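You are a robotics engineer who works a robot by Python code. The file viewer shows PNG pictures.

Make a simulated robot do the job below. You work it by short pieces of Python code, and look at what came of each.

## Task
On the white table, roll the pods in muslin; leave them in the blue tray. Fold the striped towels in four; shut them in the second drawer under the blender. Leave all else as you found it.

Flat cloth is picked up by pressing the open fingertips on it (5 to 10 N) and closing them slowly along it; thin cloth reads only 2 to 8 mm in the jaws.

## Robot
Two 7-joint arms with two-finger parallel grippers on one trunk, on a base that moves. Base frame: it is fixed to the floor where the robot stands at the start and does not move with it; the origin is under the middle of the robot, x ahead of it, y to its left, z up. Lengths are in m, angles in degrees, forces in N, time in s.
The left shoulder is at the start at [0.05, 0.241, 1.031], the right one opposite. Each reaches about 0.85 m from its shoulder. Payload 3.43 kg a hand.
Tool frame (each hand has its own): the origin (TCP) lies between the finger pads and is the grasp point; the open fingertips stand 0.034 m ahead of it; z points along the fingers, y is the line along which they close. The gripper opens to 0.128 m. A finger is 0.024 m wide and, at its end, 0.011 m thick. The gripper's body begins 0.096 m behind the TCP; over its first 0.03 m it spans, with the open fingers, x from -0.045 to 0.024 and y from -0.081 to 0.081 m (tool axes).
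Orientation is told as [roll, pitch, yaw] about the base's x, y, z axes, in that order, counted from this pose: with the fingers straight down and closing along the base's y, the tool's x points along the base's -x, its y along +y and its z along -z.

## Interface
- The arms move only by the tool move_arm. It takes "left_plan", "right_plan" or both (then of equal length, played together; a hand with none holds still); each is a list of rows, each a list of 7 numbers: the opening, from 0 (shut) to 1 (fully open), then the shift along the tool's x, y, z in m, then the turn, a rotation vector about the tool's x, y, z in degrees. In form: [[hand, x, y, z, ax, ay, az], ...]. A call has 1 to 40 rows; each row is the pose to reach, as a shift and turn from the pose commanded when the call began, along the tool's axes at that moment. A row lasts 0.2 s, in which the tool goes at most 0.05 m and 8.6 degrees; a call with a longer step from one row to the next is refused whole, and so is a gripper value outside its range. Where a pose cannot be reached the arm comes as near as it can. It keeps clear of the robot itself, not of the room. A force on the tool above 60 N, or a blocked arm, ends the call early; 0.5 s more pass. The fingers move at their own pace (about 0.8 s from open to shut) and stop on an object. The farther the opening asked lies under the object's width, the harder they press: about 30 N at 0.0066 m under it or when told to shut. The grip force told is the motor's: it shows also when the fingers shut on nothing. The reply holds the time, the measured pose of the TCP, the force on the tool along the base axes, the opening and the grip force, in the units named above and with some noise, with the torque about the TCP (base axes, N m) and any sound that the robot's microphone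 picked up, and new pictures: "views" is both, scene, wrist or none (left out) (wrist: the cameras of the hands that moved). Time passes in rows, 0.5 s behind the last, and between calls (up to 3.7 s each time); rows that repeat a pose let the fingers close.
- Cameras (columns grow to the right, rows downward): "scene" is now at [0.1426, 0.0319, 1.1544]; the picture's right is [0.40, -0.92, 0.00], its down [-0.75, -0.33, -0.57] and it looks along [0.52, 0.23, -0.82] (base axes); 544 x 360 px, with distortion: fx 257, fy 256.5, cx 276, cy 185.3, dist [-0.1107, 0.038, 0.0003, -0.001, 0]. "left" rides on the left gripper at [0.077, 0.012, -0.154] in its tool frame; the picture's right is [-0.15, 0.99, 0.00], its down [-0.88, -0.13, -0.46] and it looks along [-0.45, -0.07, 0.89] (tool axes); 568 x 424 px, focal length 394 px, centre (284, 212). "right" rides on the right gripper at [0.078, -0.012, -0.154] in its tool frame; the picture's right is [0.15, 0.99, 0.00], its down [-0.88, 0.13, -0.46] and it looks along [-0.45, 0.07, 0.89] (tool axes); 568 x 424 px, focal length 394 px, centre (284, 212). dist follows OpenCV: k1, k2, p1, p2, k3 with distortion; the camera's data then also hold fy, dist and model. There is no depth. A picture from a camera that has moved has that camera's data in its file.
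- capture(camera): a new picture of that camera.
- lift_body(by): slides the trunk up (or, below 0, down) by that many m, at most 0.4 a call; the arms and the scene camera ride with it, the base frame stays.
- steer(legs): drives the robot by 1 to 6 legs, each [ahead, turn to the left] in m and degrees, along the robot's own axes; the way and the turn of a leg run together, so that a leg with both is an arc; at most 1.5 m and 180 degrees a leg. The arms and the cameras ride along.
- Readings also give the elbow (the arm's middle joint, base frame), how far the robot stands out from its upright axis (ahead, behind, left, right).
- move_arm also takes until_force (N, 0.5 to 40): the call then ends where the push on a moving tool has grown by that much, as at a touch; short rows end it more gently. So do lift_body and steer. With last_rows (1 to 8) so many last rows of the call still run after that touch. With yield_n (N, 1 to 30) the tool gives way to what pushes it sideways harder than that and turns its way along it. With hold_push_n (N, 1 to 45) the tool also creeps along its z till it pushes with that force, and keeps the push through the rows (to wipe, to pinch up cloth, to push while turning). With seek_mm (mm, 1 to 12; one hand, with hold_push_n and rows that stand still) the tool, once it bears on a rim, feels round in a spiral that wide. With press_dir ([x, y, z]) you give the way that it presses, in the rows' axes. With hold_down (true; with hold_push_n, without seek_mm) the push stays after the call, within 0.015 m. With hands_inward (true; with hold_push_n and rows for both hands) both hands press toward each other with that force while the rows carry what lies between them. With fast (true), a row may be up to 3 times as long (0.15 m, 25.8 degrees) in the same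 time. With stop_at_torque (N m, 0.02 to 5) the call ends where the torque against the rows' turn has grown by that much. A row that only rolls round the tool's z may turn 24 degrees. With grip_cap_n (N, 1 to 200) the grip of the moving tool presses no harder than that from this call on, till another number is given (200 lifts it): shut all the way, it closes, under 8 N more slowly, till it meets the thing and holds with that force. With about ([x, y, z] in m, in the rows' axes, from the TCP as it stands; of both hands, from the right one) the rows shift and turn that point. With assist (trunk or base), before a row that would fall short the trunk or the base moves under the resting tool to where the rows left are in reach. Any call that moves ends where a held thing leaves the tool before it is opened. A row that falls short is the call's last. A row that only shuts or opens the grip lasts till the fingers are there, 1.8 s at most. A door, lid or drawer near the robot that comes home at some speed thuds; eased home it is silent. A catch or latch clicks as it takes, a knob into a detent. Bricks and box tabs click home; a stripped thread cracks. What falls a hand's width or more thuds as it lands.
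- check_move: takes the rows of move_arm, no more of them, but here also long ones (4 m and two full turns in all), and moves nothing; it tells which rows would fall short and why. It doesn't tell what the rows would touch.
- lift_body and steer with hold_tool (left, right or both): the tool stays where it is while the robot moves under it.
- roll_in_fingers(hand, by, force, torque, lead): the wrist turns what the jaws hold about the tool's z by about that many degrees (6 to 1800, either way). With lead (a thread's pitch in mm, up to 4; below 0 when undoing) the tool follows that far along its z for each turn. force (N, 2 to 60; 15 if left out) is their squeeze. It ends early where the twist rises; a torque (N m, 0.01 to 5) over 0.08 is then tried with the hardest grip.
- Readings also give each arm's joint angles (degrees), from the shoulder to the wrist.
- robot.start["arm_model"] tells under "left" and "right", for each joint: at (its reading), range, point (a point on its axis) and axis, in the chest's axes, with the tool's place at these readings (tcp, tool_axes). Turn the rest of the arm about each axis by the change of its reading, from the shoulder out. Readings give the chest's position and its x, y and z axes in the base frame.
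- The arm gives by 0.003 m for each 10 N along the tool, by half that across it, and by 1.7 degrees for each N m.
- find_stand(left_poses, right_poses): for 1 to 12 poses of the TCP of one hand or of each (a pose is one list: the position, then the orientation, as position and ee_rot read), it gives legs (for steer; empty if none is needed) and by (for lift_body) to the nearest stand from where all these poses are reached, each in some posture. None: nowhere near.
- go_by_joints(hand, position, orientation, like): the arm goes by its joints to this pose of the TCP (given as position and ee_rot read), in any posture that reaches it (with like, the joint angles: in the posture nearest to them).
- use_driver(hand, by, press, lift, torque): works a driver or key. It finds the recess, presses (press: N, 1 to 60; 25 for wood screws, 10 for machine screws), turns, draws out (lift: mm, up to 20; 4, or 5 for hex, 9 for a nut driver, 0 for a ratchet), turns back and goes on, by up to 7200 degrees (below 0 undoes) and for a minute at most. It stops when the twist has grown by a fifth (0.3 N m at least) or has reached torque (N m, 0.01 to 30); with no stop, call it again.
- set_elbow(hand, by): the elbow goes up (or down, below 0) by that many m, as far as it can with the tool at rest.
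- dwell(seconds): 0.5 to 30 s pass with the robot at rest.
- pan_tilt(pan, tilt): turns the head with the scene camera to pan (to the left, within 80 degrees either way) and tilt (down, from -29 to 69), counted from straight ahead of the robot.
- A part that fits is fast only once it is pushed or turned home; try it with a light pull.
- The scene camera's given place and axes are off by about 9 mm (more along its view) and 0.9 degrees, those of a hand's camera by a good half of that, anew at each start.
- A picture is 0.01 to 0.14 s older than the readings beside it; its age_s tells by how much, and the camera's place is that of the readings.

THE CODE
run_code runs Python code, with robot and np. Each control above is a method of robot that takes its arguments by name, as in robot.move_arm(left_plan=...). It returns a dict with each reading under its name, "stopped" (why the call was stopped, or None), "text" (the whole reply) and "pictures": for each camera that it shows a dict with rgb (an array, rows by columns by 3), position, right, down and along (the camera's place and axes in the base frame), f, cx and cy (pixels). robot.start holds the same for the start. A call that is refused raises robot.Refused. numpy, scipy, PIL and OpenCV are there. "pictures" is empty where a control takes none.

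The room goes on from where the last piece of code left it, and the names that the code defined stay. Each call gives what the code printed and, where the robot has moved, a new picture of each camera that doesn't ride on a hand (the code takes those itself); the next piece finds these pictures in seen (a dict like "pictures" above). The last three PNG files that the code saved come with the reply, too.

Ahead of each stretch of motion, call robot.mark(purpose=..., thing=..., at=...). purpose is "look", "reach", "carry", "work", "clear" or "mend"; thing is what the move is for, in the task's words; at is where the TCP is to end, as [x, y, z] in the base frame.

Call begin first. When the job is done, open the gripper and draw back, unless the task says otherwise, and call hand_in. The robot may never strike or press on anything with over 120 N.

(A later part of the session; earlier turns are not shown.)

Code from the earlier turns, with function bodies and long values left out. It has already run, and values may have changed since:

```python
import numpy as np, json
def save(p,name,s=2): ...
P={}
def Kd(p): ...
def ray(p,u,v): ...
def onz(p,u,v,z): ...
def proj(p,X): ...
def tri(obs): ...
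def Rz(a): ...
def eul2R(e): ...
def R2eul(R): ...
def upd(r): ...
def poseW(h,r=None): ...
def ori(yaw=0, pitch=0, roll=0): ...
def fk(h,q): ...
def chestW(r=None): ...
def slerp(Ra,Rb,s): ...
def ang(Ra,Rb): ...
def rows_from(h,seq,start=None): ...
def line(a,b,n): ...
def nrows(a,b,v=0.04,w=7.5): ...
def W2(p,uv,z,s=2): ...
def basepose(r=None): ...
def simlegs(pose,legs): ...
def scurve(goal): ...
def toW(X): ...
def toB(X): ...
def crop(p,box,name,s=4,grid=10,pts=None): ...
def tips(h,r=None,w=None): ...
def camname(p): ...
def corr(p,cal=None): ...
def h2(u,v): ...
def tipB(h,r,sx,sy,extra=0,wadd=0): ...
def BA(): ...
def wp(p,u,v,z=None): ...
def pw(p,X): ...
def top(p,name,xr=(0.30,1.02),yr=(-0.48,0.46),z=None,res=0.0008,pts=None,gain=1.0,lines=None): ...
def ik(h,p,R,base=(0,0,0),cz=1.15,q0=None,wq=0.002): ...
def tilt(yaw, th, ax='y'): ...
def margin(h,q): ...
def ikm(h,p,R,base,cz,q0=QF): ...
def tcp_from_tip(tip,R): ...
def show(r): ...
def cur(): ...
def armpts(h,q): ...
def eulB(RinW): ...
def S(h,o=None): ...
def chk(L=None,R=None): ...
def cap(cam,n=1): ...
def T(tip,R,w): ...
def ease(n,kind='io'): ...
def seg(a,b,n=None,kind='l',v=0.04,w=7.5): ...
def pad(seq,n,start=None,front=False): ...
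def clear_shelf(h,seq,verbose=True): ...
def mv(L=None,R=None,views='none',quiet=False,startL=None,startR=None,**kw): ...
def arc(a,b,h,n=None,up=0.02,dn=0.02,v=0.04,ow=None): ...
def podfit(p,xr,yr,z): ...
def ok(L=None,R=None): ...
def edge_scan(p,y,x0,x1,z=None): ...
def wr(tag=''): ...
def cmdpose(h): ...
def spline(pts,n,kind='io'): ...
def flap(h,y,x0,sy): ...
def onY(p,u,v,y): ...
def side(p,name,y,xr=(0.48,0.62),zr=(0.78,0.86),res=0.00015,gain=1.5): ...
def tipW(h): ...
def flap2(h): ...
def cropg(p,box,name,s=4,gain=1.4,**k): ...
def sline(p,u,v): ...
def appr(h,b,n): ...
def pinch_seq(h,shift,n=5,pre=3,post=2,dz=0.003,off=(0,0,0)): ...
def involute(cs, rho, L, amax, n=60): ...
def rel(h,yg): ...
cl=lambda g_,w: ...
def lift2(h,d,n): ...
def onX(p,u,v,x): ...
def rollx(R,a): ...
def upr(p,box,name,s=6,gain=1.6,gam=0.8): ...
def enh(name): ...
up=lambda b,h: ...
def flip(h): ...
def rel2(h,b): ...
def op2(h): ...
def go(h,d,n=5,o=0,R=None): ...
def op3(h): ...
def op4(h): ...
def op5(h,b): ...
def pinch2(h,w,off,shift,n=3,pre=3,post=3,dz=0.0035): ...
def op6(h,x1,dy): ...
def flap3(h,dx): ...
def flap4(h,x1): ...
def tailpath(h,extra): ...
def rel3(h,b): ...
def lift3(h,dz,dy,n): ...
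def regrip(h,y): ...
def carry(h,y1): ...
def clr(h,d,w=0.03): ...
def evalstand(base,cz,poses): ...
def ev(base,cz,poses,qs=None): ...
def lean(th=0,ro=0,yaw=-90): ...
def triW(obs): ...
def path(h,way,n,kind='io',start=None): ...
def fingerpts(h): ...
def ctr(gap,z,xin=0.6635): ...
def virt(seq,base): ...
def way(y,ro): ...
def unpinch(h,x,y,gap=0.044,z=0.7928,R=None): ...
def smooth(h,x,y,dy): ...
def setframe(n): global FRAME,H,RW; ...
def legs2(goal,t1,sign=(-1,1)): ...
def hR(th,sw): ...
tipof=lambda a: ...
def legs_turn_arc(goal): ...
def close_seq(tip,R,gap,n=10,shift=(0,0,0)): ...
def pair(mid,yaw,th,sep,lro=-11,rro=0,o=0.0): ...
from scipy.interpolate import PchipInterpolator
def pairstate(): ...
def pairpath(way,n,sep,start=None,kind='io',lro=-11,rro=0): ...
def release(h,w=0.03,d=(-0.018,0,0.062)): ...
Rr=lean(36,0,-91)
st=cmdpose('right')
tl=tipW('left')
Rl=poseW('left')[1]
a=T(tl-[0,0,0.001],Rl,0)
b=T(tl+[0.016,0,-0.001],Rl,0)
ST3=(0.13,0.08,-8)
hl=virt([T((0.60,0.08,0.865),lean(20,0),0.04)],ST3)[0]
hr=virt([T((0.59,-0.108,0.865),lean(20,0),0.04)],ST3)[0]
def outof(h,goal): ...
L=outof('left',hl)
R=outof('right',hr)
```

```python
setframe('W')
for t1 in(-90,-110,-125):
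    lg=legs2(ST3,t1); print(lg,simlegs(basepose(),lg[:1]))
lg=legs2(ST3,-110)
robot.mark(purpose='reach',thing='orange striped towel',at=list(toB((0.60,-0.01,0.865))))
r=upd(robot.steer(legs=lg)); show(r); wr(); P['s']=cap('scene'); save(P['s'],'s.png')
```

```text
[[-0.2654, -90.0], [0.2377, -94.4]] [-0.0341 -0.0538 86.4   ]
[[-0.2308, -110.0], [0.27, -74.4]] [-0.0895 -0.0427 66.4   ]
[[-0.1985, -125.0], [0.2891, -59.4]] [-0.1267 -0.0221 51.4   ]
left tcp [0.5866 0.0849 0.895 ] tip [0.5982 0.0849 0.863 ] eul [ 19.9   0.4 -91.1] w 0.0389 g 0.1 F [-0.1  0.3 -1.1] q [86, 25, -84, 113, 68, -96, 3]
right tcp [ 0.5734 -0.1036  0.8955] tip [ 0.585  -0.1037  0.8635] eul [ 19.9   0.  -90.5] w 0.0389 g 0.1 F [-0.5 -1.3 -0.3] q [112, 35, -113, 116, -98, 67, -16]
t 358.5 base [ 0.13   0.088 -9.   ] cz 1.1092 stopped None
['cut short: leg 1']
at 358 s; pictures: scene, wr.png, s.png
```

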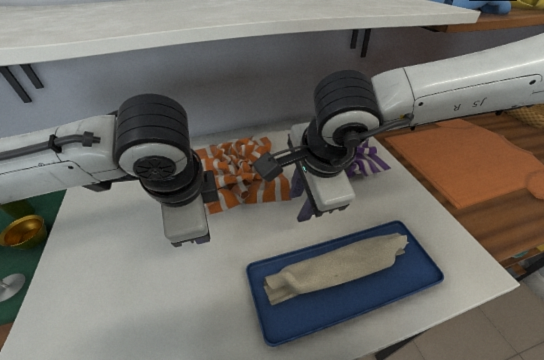

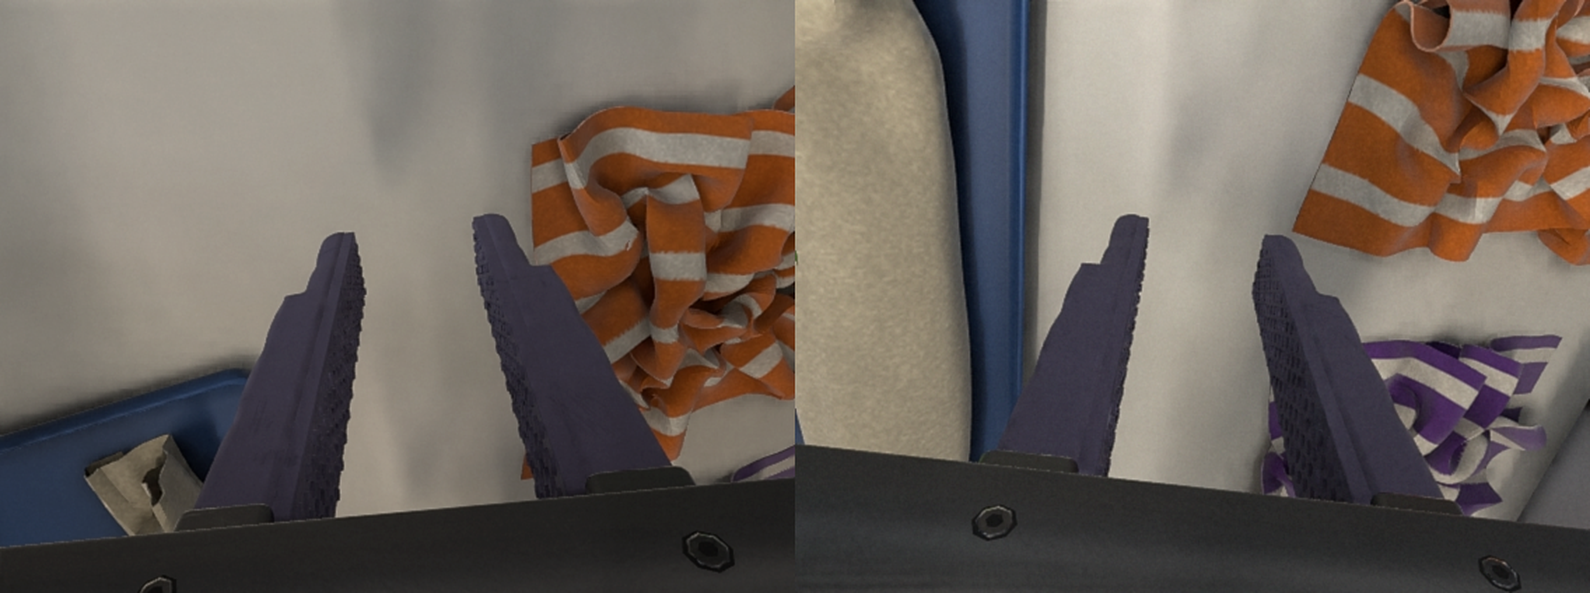

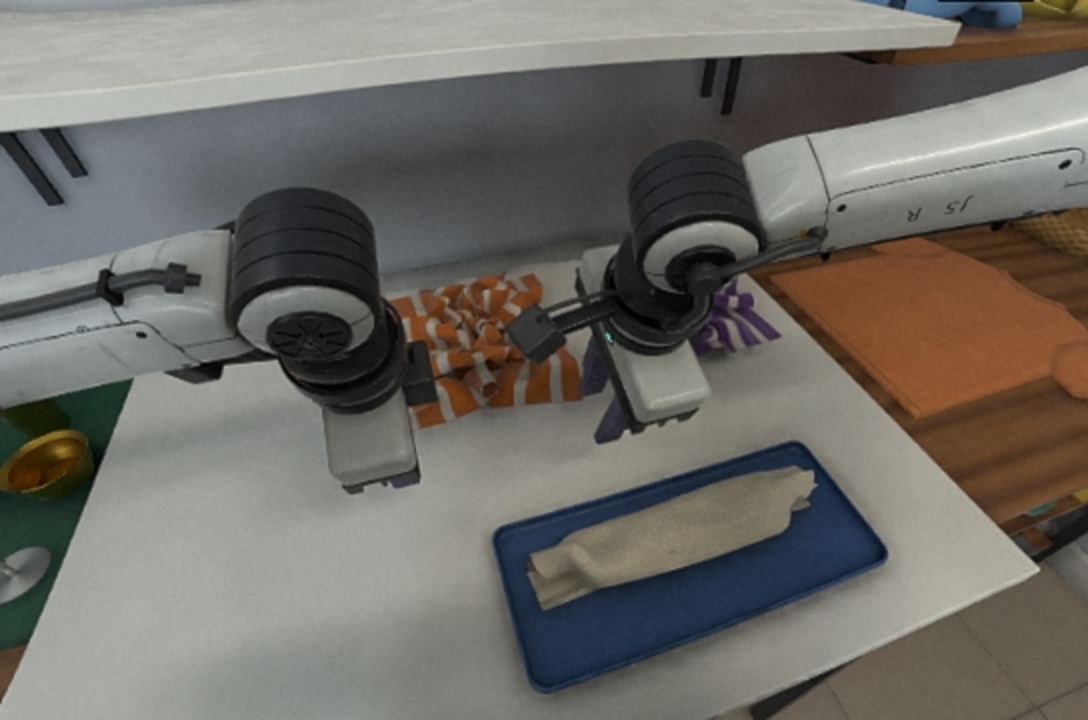

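```python
P['l']=cap('left',2);P['r']=cap('right',2)
top(P['l'],'c1.png',xr=(0.65,0.82),yr=(-0.02,0.14),z=0.793,res=0.0002,gain=1.4)
top(P['r'],'c2.png',xr=(0.65,0.82),yr=(-0.16,0.0),z=0.793,res=0.0002,gain=1.2)
cropg(P['r10'],(430,130,568,330),'c3.png',s=5,gain=1.2)
```

```text
at 358 s; pictures: c1.png, c2.png, c3.png
```

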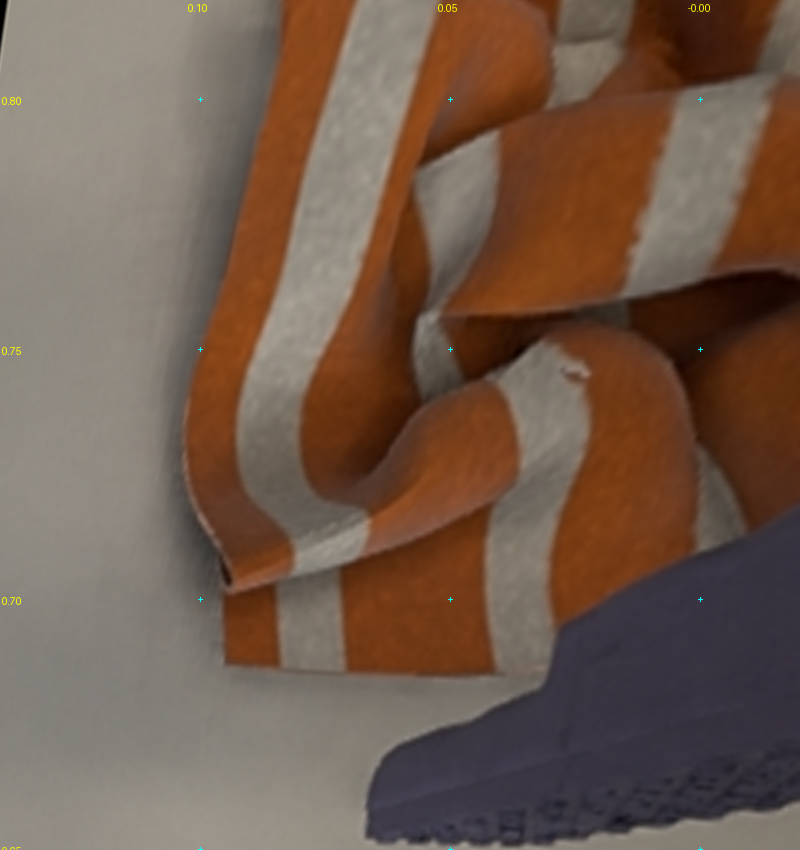

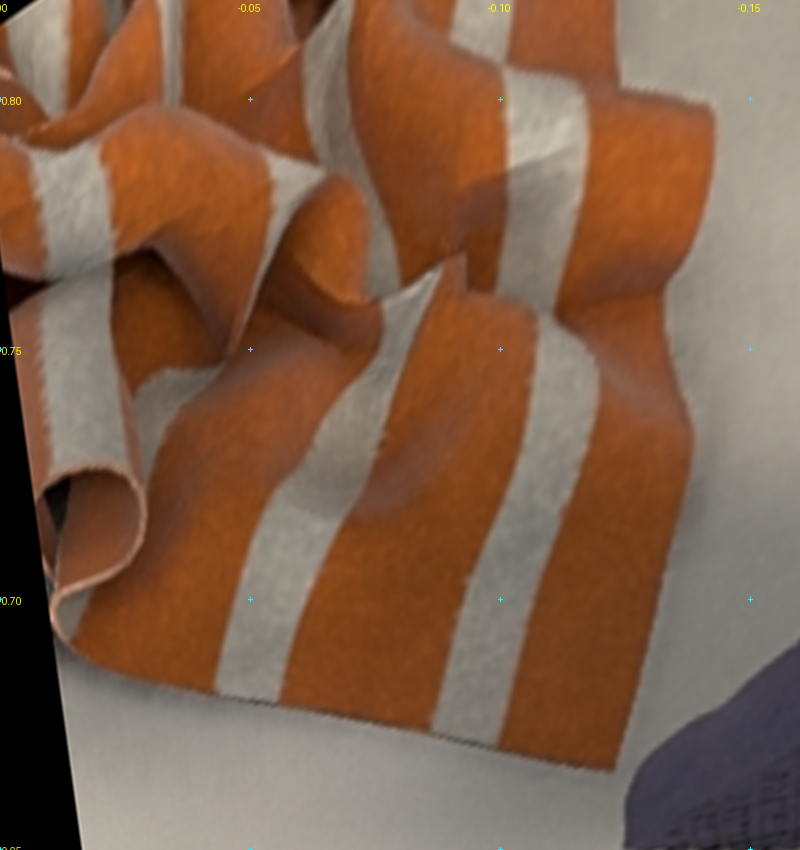

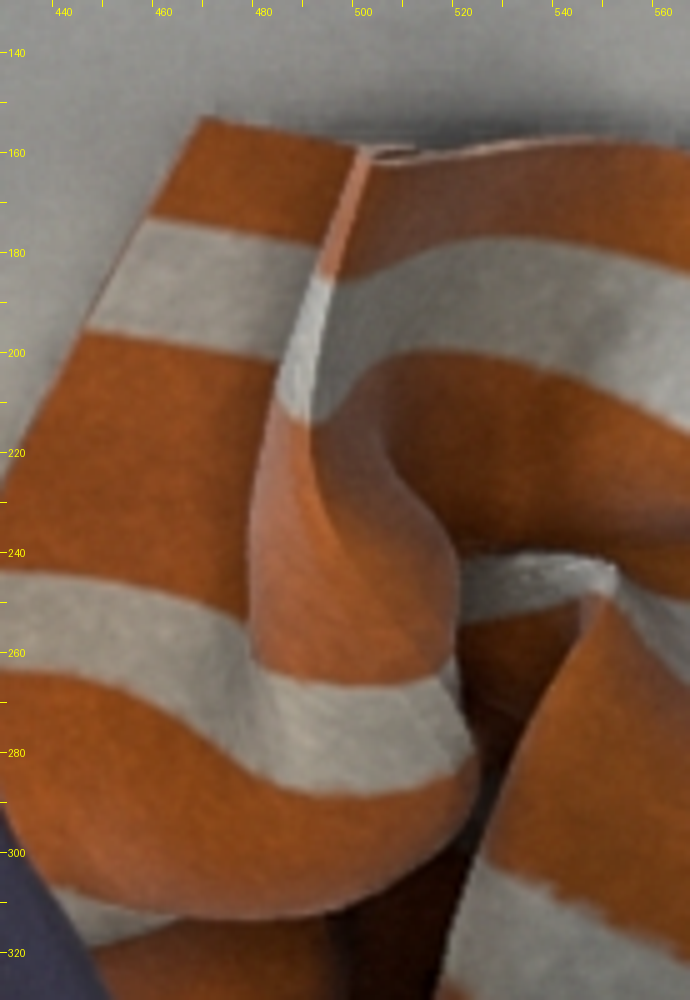

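```python
robot.mark(purpose='reach',thing='orange striped towel, near corners',at=list(toB((0.705,-0.017,0.795))))
Rl=lean(25,0,-90); Rr=lean(0,0,-101)
L=path('left',[((0.69,0.082,0.835),lean(25,0),0.042),((0.7175,0.081,0.810),Rl,0.042)],8)
R=path('right',[((0.665,-0.112,0.825),lean(13,0,-97),0.042),((0.697,-0.115,0.798),Rr,0.042)],8)
clear_shelf('left',L);clear_shelf('right',R); ok(L,R); r=mv(L,R); wr('a')
```

```text
left shelf clearance 0.051 joint margin 19 ik err 0.0000
right shelf clearance 0.007 joint margin 32 ik err 0.0000
left tcp [0.7034 0.0813 0.8406] tip [0.7177 0.0813 0.8098] eul [ 25.   -0.1 -89.9] w 0.0419 g 0.1 F [ 1.   0.1 -1.7] q [81, 22, -88, 91, 58, -83, -11]
right tcp [ 0.6973 -0.1148  0.8319] tip [ 0.6972 -0.1148  0.7979] eul [  -0.1    0.  -101.1] w 0.0419 g 0.0 F [-0.6  0.3  0.5] q [94, 12, -108, 54, -76, 78, -48]
t 360.5 base [ 0.13   0.088 -9.   ] cz 1.1092 stopped None
["left joints allow a turn about the tool's z of: [170.0, -240.0]", "right joints allow a turn about the tool's z of: [230.0, -120.0]"]
at 360 s; pictures: scene, wra.png
```

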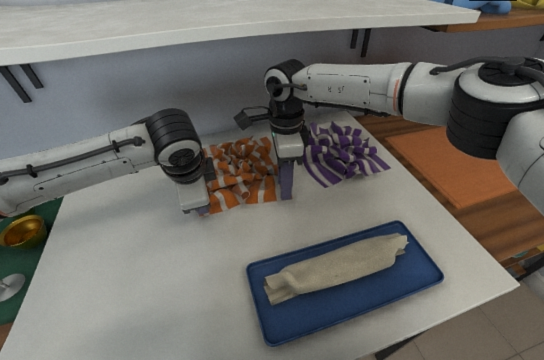

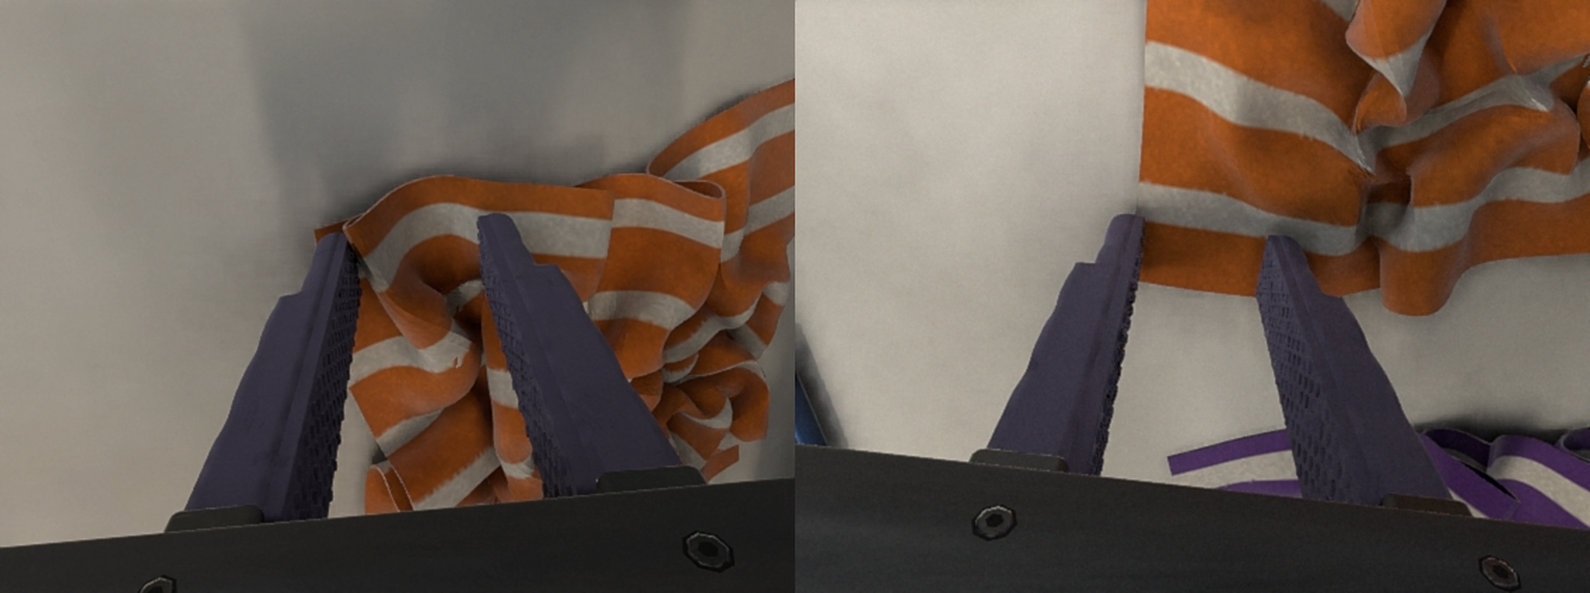

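```python
print('R edge',wp(P['r'],(1146-795)/1.4,5/1.4,0.792).round(4),wp(P['r'],(1140-795)/1.4,190/1.4,0.792).round(4),'side',wp(P['r'],(1140-795)/1.4,281/1.4,0.792).round(4),wp(P['r'],(1250-795)/1.4,296/1.4,0.792).round(4))
print(fingerpts('right').round(4))
print('L corner',wp(P['l'],315/1.4,230/1.4,0.792).round(4),'nose',wp(P['l'],344/1.4,229/1.4,0.798).round(4)); print(fingerpts('left').round(4))
cropg(P['l'],(200,110,360,250),'c2.png',s=6,gain=1.5)
cropg(P['r'],(200,90,420,250),'c1.png',s=5,gain=1.2)
```

```text
R edge [ 0.6834 -0.0354  0.792 ] [ 0.6765 -0.0918  0.792 ] side [ 0.6734 -0.1266  0.792 ] [ 0.7146 -0.1348  0.792 ]
[[ 0.6744 -0.1225  0.7979]
 [ 0.6636 -0.1204  0.798 ]
 [ 0.7155 -0.1306  0.7979]
 [ 0.7263 -0.1327  0.7978]
 [ 0.679  -0.099   0.7979]
 [ 0.6682 -0.0969  0.798 ]
 [ 0.7201 -0.1071  0.7979]
 [ 0.7309 -0.1092  0.7978]]
L corner [0.6884 0.0953 0.792 ] nose [0.697 0.095 0.798]
[[0.6988 0.0692 0.801 ]
 [0.6888 0.0692 0.7963]
 [0.7367 0.0693 0.8187]
 [0.7467 0.0693 0.8233]
 [0.6987 0.0932 0.8009]
 [0.6888 0.0932 0.7963]
 [0.7367 0.0933 0.8186]
 [0.7467 0.0933 0.8233]]
at 360 s; pictures: c2.png, c1.png
```

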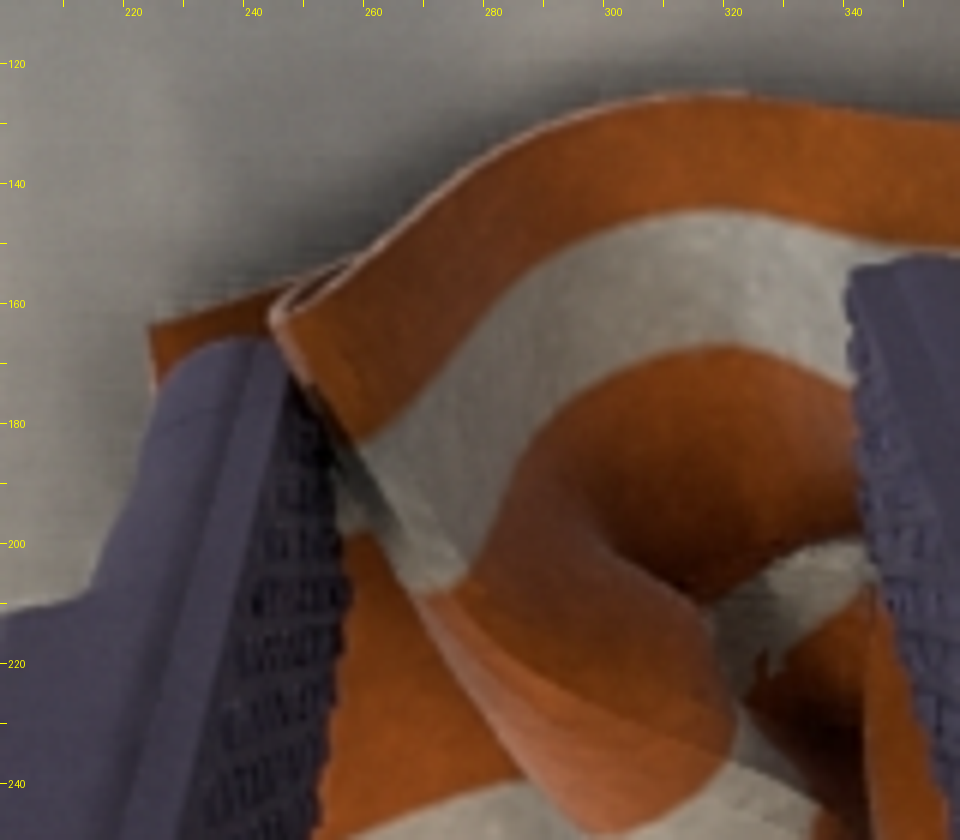

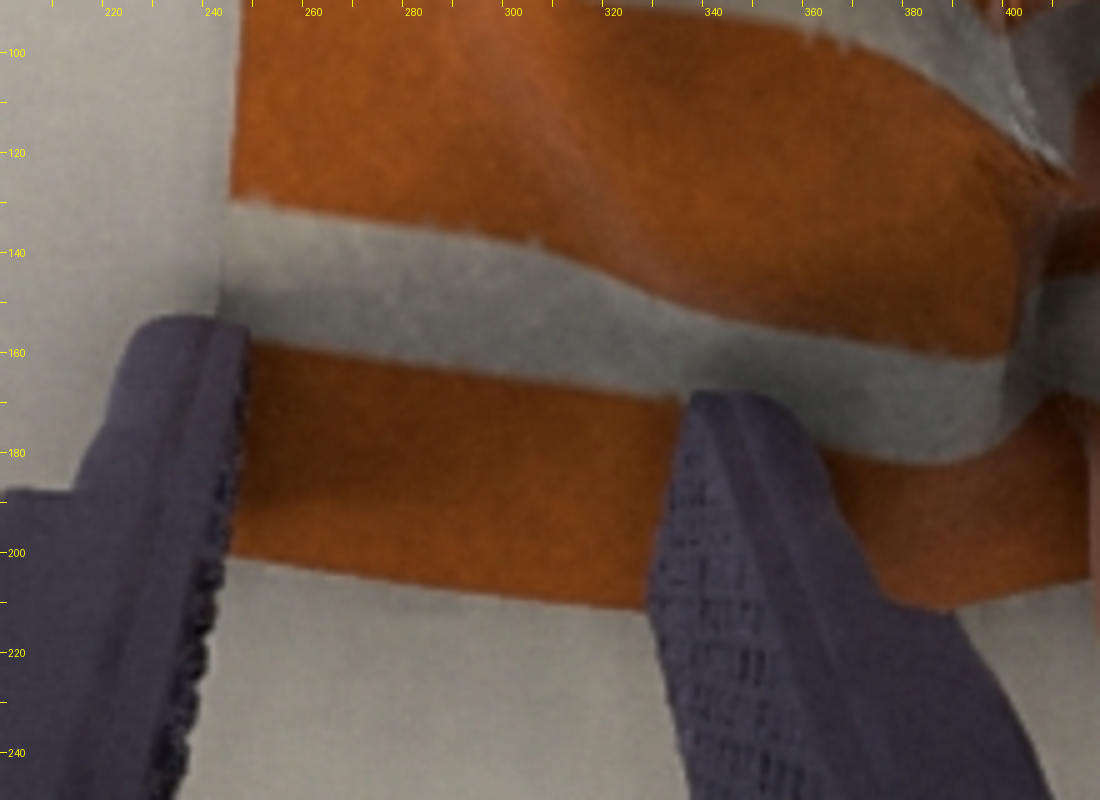

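```python
Rr=lean(0,0,-99)
R=close_seq((0.6997,-0.1155,0.7935),Rr,0.037,n=8,shift=(-0.003,0,0)); R[0]=T((0.6997,-0.1155,0.7975),Rr,0.037)
L=[T((0.718,0.081,0.805),Rl,0.042)]*len(R)
ok(L,R); r=mv(L,R,hold_push_n=6.5); wr()
```

```text
left tcp [0.7054 0.0805 0.8365] tip [0.7198 0.0803 0.8057] eul [ 25.1  -0.4 -89.9] w 0.0413 g 0.0 F [1.  0.4 7.9] q [81, 22, -88, 90, 57, -82, -11]
right tcp [ 0.6975 -0.1153  0.8257] tip [ 0.6978 -0.1151  0.7917] eul [  0.5   0.4 -98.9] w 0.0036 g 3.6 F [3.1 0.5 6. ] q [93, 12, -108, 55, -77, 77, -50]
t 368.0 base [ 0.13   0.088 -9.   ] cz 1.1092 stopped None
["left joints allow a turn about the tool's z of: [170.0, -240.0]", "right joints allow a turn about the tool's z of: [230.0, -120.0]"]
at 368 s; pictures: scene, wr.png
```

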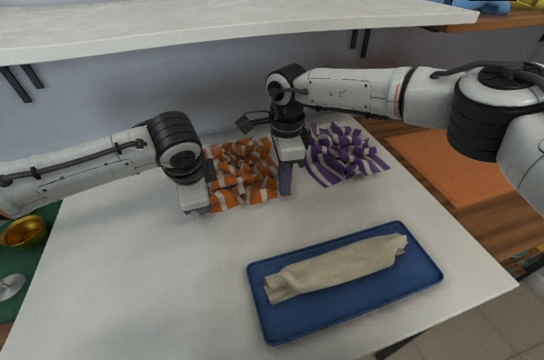

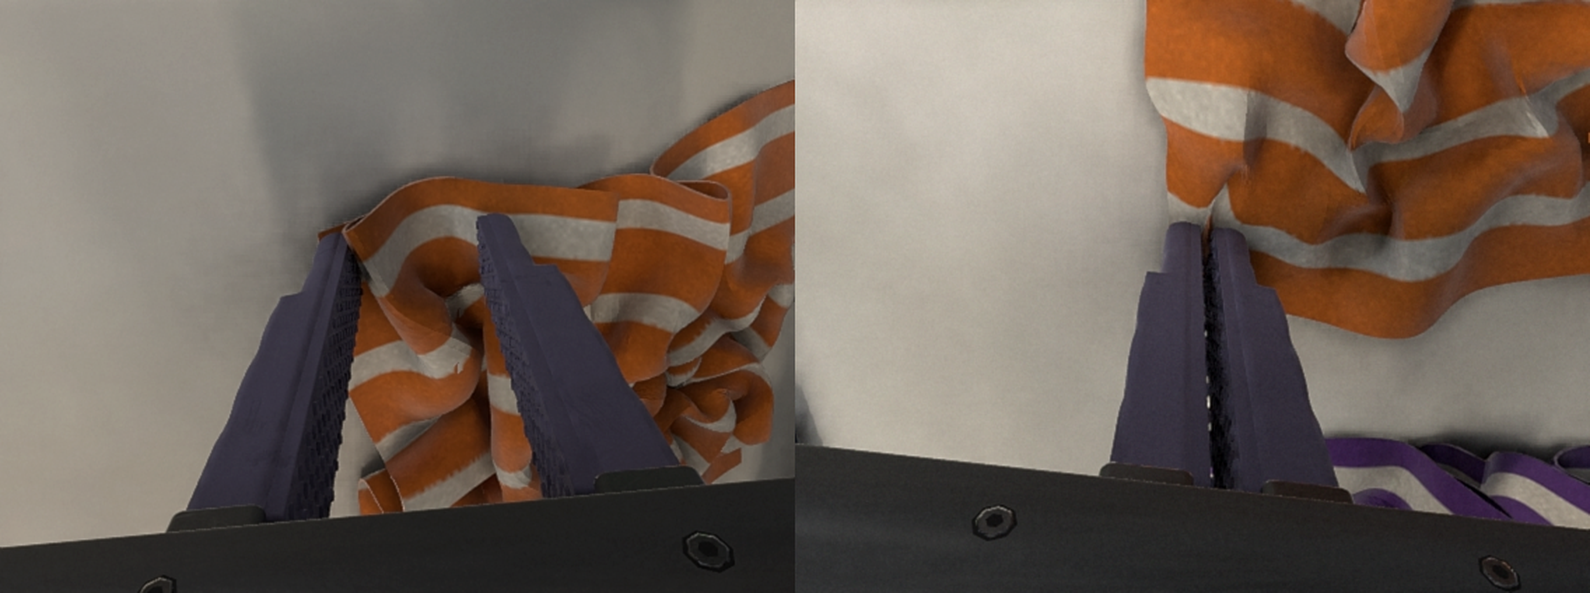

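```python
robot.mark(purpose='work',thing='orange striped towel: draw out and spread',at=list(toB((0.58,0.16,0.81))))
sl=cmdpose('left'); sr=cmdpose('right')
def ctip(c,th,gap=0.042,yaw=-90):
    R=lean(th,0,yaw); return np.array(c)+R[:,1]*(gap/2+0.011),R,gap
c0=sl[0]+sl[1][:,2]*0.034-sl[1][:,1]*0.032; print(c0)
zc=0.7902
n=14
cs=PchipInterpolator([0,0.35,1],[[c0[0],c0[1],25],[0.635,0.135,21],[0.545,0.29,13]])
L=[T(*ctip((cs(s)[0],cs(s)[1],zc),cs(s)[2])) for s in ease(n,'io')]
R=path('right',[((0.69,-0.112,0.803),lean(3,0,-98),0),((0.645,-0.07,0.825),lean(15,0,-94),0),((0.575,0.04,0.845),lean(18,0,-90),0)],n,start=(sr[0],sr[1],0))
L=[(sl[0],sl[1],0.042/0.128)]*1+L; R=[(sr[0],sr[1],0)]*1+R
print(np.round([np.linalg.norm(tipof(a)-tipof(b)) for a,b in zip(L,R)],3))
clear_shelf('left',L);clear_shelf('right',R); ok(L,R)
r=mv(L,R,startL=sl,startR=sr); wr(); P['s']=cap('scene'); save(P['s'],'s.png')
```

```text
[0.6917 0.0802 0.7903]
[0.197 0.201 0.205 0.21  0.214 0.218 0.222 0.227 0.233 0.238 0.242 0.246
 0.25  0.252 0.254]
left shelf clearance 0.056 joint margin 17 ik err 0.0000
right shelf clearance 0.008 joint margin 33 ik err 0.0000
left tcp [0.5699 0.2889 0.8323] tip [0.5776 0.2889 0.7992] eul [ 13.1   0.  -90.2] w 0.0416 g 0.0 F [ 2.6 -1.6  6.6] q [78, 66, -86, 127, 69, -83, -19]
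right tcp [0.564 0.04  0.874] tip [0.5742 0.0398 0.8416] eul [ 17.5  -0.3 -90.2] w 0.0026 g 29.6 F [ 0.9 -1.2 -1.2] q [107, 9, -109, 104, -96, 70, -2]
t 371.4 base [ 0.13   0.088 -9.   ] cz 1.1095 stopped None
["left joints allow a turn about the tool's z of: [150.0, -190.0]", "right joints allow a turn about the tool's z of: [190.0, -170.0]"]
at 371 s; pictures: scene, wr.png, s.png
```

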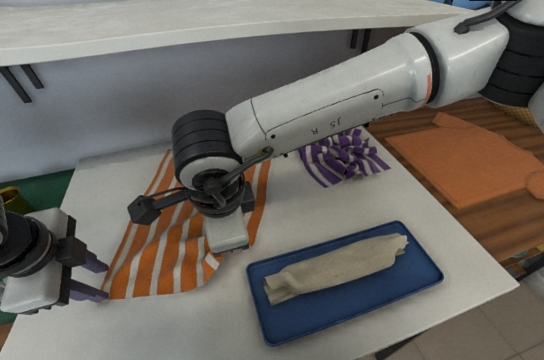

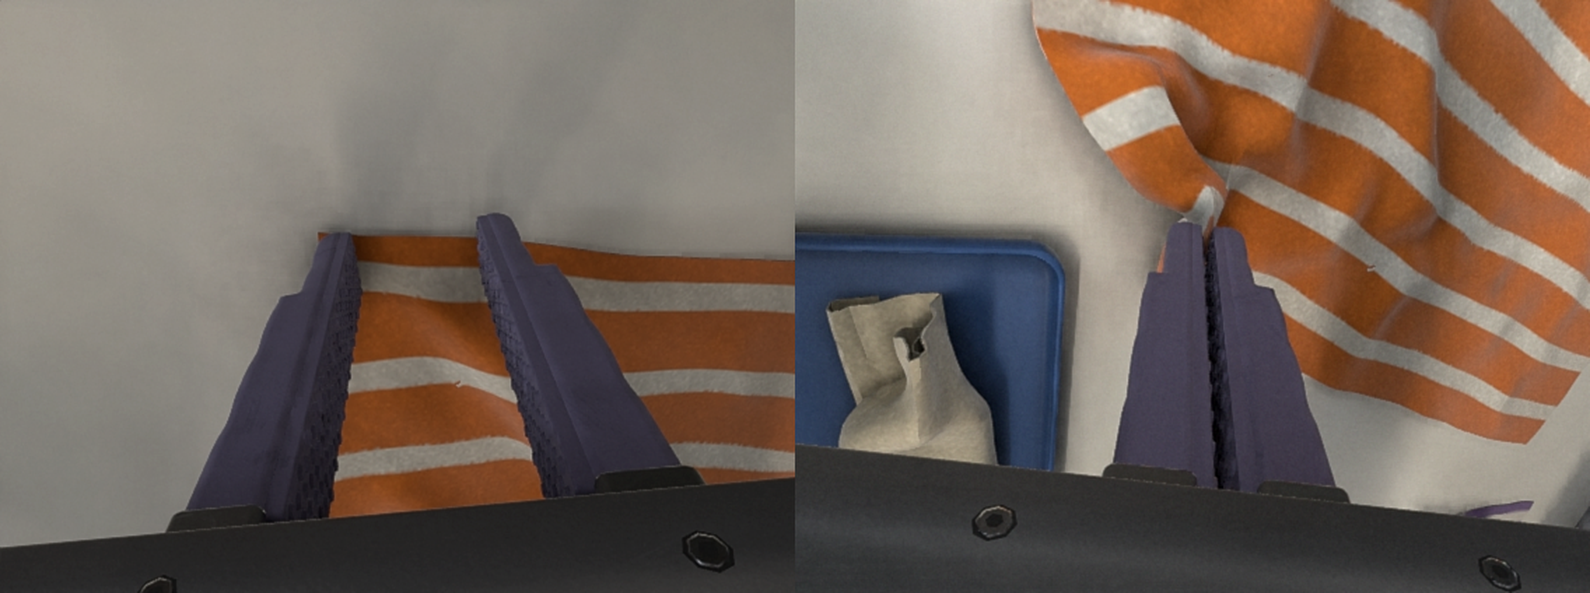

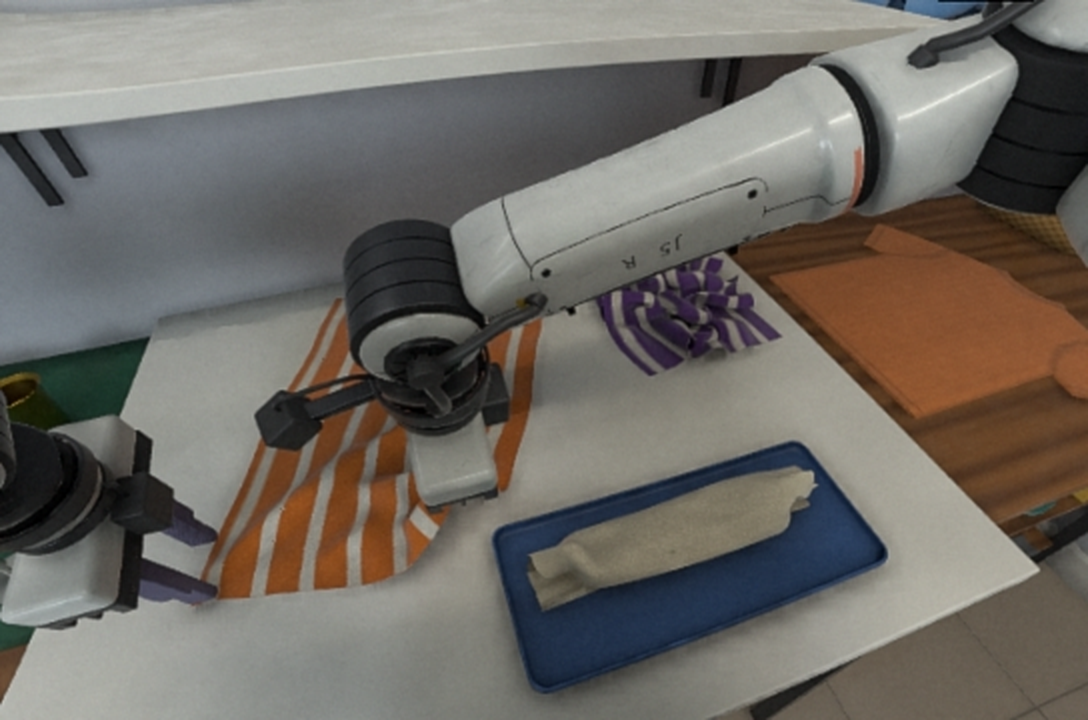

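```python
c=wp(P['l'],318/1.4,233/1.4,0.792); e=wp(P['l'],478/1.4,238/1.4,0.792); print(c,e)
u=(e-c)/np.linalg.norm(e-c); yaw=np.degrees(np.arctan2(u[1],u[0])); v=np.array([u[1],-u[0],0]); print(yaw)
ct=c+u*(0.008+0.0185)+v*0.014; Rl=lean(0,0,-90+yaw)
robot.mark(purpose='reach',thing='orange striped towel, left corner',at=list(toB((ct[0],ct[1],0.792))))
sl=cmdpose('left'); t=tipW('left')
L=path('left',[(t+[0,0,0.004],lean(9,0,-90+yaw*0.3),0.041),((ct[0],ct[1],0.7965),Rl,0.037)],3,start=(sl[0],sl[1],0.042/0.128))
ok(L); r=mv(L,startL=sl,quiet=True)
P['l']=cap('left'); top(P['l'],'c1.png',xr=(0.50,0.64),yr=(0.21,0.35),z=0.792,res=0.0002,gain=1.4)
L=close_seq((ct[0],ct[1],0.7935),Rl,0.037,n=8,shift=(-0.003,0,0))
r=mv(L,hold_push_n=7); wr()
```

```text
[0.5461 0.3034 0.792 ] [0.6025 0.2888 0.792 ]
-14.496401337250015
left tcp [0.5669 0.2825 0.8262] tip [0.567  0.2824 0.7922] eul [   0.2   -0.2 -104.5] w 0.0 g 23.8 F [2.3 0.9 6.9] q [79, 60, -86, 116, 82, -87, -40]
right tcp [0.564  0.0395 0.8738] tip [0.5743 0.0393 0.8414] eul [ 17.5  -0.2 -90.3] w 0.0026 g 30.1 F [ 0.1 -0.6 -1.1] q [107, 9, -109, 104, -96, 70, -2]
t 375.7 base [ 0.13   0.088 -9.   ] cz 1.1095 stopped None
["left joints allow a turn about the tool's z of: [130.0, -210.0]"]
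at 376 s; pictures: scene, c1.png, wr.png
```

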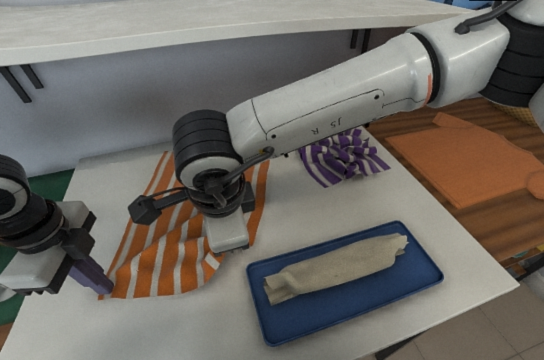

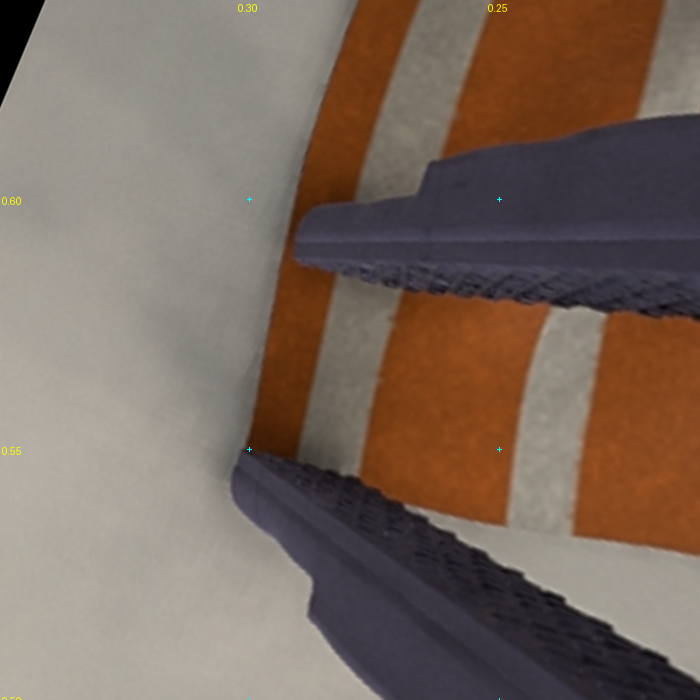

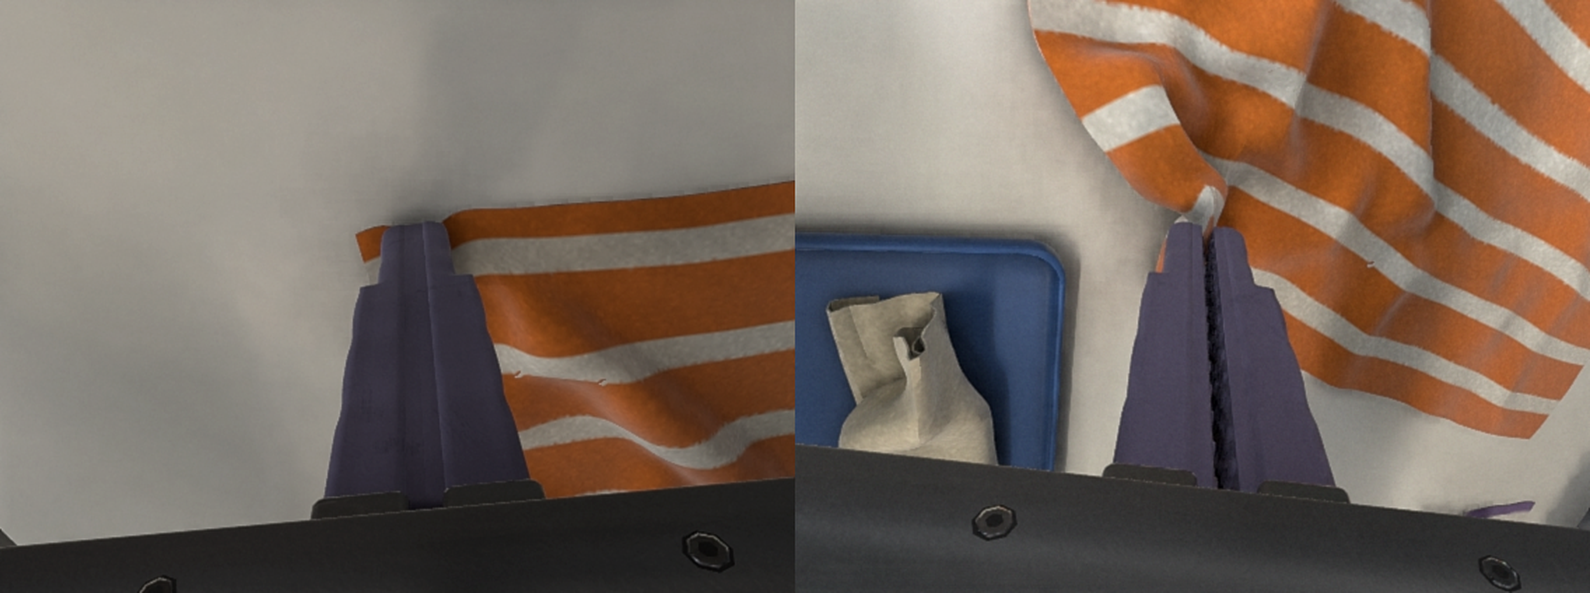

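```python
robot.mark(purpose='mend',thing='orange striped towel, left corner',at=list(toB(tipW('left'))))
c=wp(P['l'],356/1.4,234/1.4,0.793); e=wp(P['l'],600/1.4,203/1.4,0.792); print(c,e)
u=(e-c)*[1,1,0]; u/=np.linalg.norm(u); yaw=np.degrees(np.arctan2(u[1],u[0])); v=np.array([u[1],-u[0],0]); print(yaw)
ct=c+u*(0.008+0.024)+v*0.0145; Rl=lean(0,0,-90+yaw)
sl=cmdpose('left'); t=tipW('left')
L=[T(t+[0,0,0.006],sl[1],0.0),T((ct[0]-0.006,ct[1],0.80),Rl,0.03),T((ct[0],ct[1],0.799),Rl,0.048),T((ct[0],ct[1],0.797),Rl,0.048)]
ok(L); r=mv(L,startL=sl,quiet=True)
P['l']=cap('left'); top(P['l'],'c1.png',xr=(0.50,0.64),yr=(0.21,0.35),z=0.792,res=0.0002,gain=1.4)
L=close_seq((ct[0],ct[1],0.7935),Rl,0.048,n=10,shift=(0.004,-0.001,0))
r=mv(L,hold_push_n=9); wr()
```

```text
[0.5513 0.2996 0.793 ] [0.6305 0.2784 0.792 ]
-15.025256476772787
left tcp [0.5829 0.2759 0.8262] tip [0.583  0.2757 0.7922] eul [   0.1   -0.2 -105. ] w 0.005 g 4.8 F [0.1 0.7 8.9] q [78, 58, -85, 112, 83, -88, -42]
right tcp [0.5639 0.0395 0.8739] tip [0.5741 0.0394 0.8415] eul [ 17.5  -0.2 -90.3] w 0.0026 g 29.6 F [ 0.7 -0.1 -0.3] q [107, 9, -109, 104, -96, 70, -2]
t 386.9 base [ 0.13   0.088 -9.   ] cz 1.1095 stopped None
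["left joints allow a turn about the tool's z of: [130.0, -210.0]"]
at 387 s; pictures: scene, c1.png, wr.png
```

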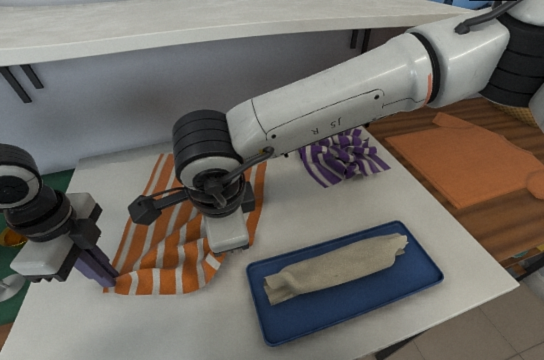

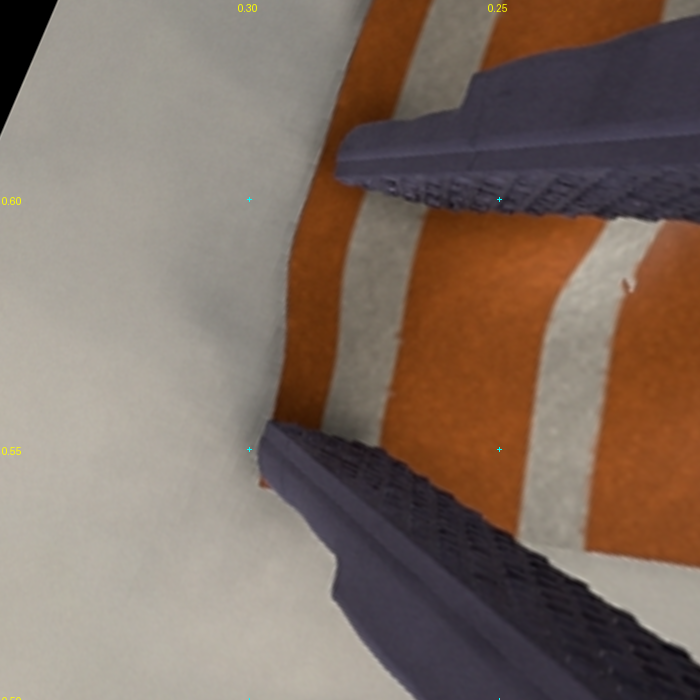

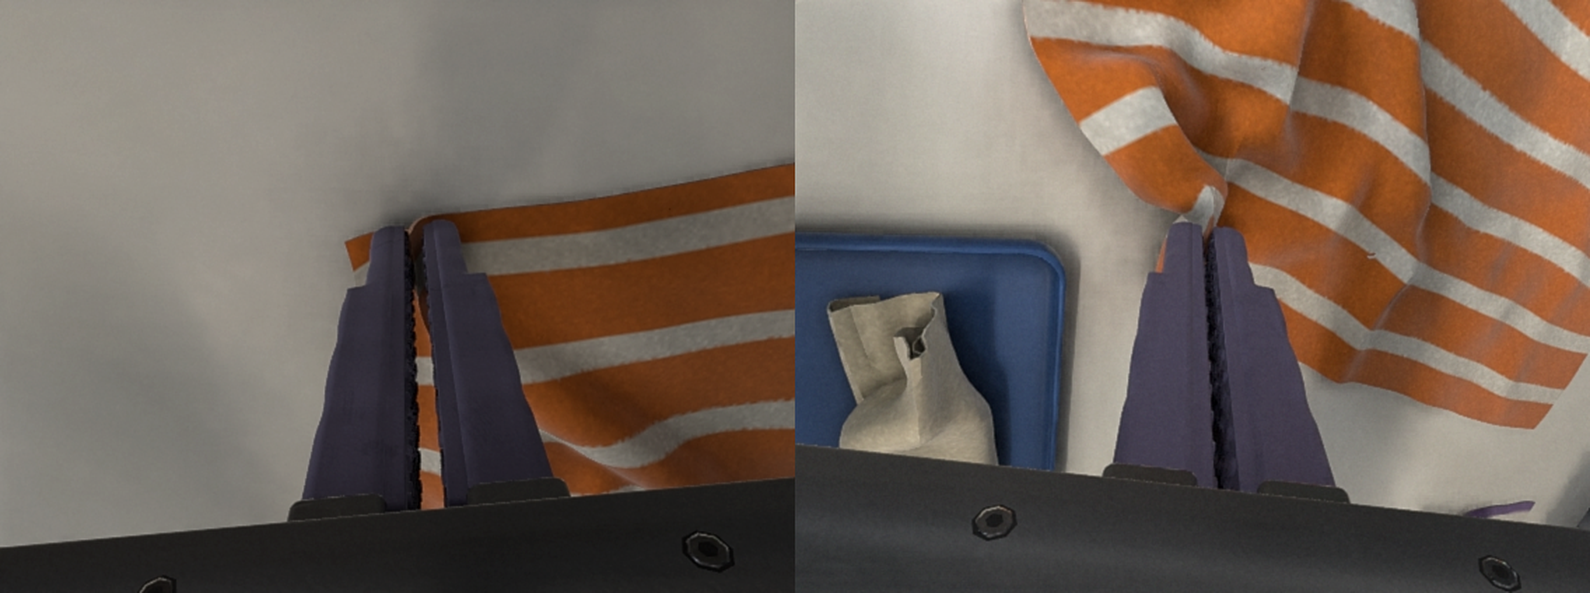

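```python
sl=cmdpose('left')
r=mv([(sl[0],sl[1],0)]*2,startL=sl,quiet=True); print(r['left_width'],r['left_grasp_force'])
robot.mark(purpose='work',thing='orange striped towel: draw out and let it hang',at=list(toB((0.42,0.235,1.15))))
assert r['left_width']>0.0015
sl=cmdpose('left')
L=path('left',[((0.58,0.28,0.82),lean(6,0,-102),0),((0.578,0.305,0.885),lean(18,0,-97),0)],6,start=(sl[0],sl[1],0))
R=path('right',[((0.56,0.035,0.90),lean(18,4,-95),0)],6,start=S('right',0))
clear_shelf('left',L);clear_shelf('right',R); ok(L,R)
r=mv(L,R,startL=sl,quiet=True); print(r['stopped'],r['left_width'],r['right_width'])
if r['stopped'] is None:
    r=upd(robot.steer(legs=[[-0.09,11]])); show(r)
wr(); P['s']=cap('scene'); save(P['s'],'s.png')
```

```text
0.005 4.2
left shelf clearance 0.064 joint margin 11 ik err 0.0000
right shelf clearance 0.086 joint margin 33 ik err 0.0000
None 0.0023 0.0026
left tcp [0.4282 0.3889 0.9153] tip [0.4385 0.3911 0.883 ] eul [ 17.8   2.6 -85.9] w 0.0023 g 30.1 F [ 0.4  0.1 -1.5] q [85, 70, -78, 133, 77, -91, -27]
right tcp [0.4621 0.1185 0.932 ] tip [0.4721 0.1227 0.8998] eul [ 17.7   5.5 -83.8] w 0.0026 g 30.6 F [ 0.3 -1.7  0.4] q [111, 16, -103, 110, -91, 71, 1]
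t 390.8 base [0.035 0.092 1.8  ] cz 1.1095 stopped None
at 391 s; pictures: scene, wr.png, s.png
```

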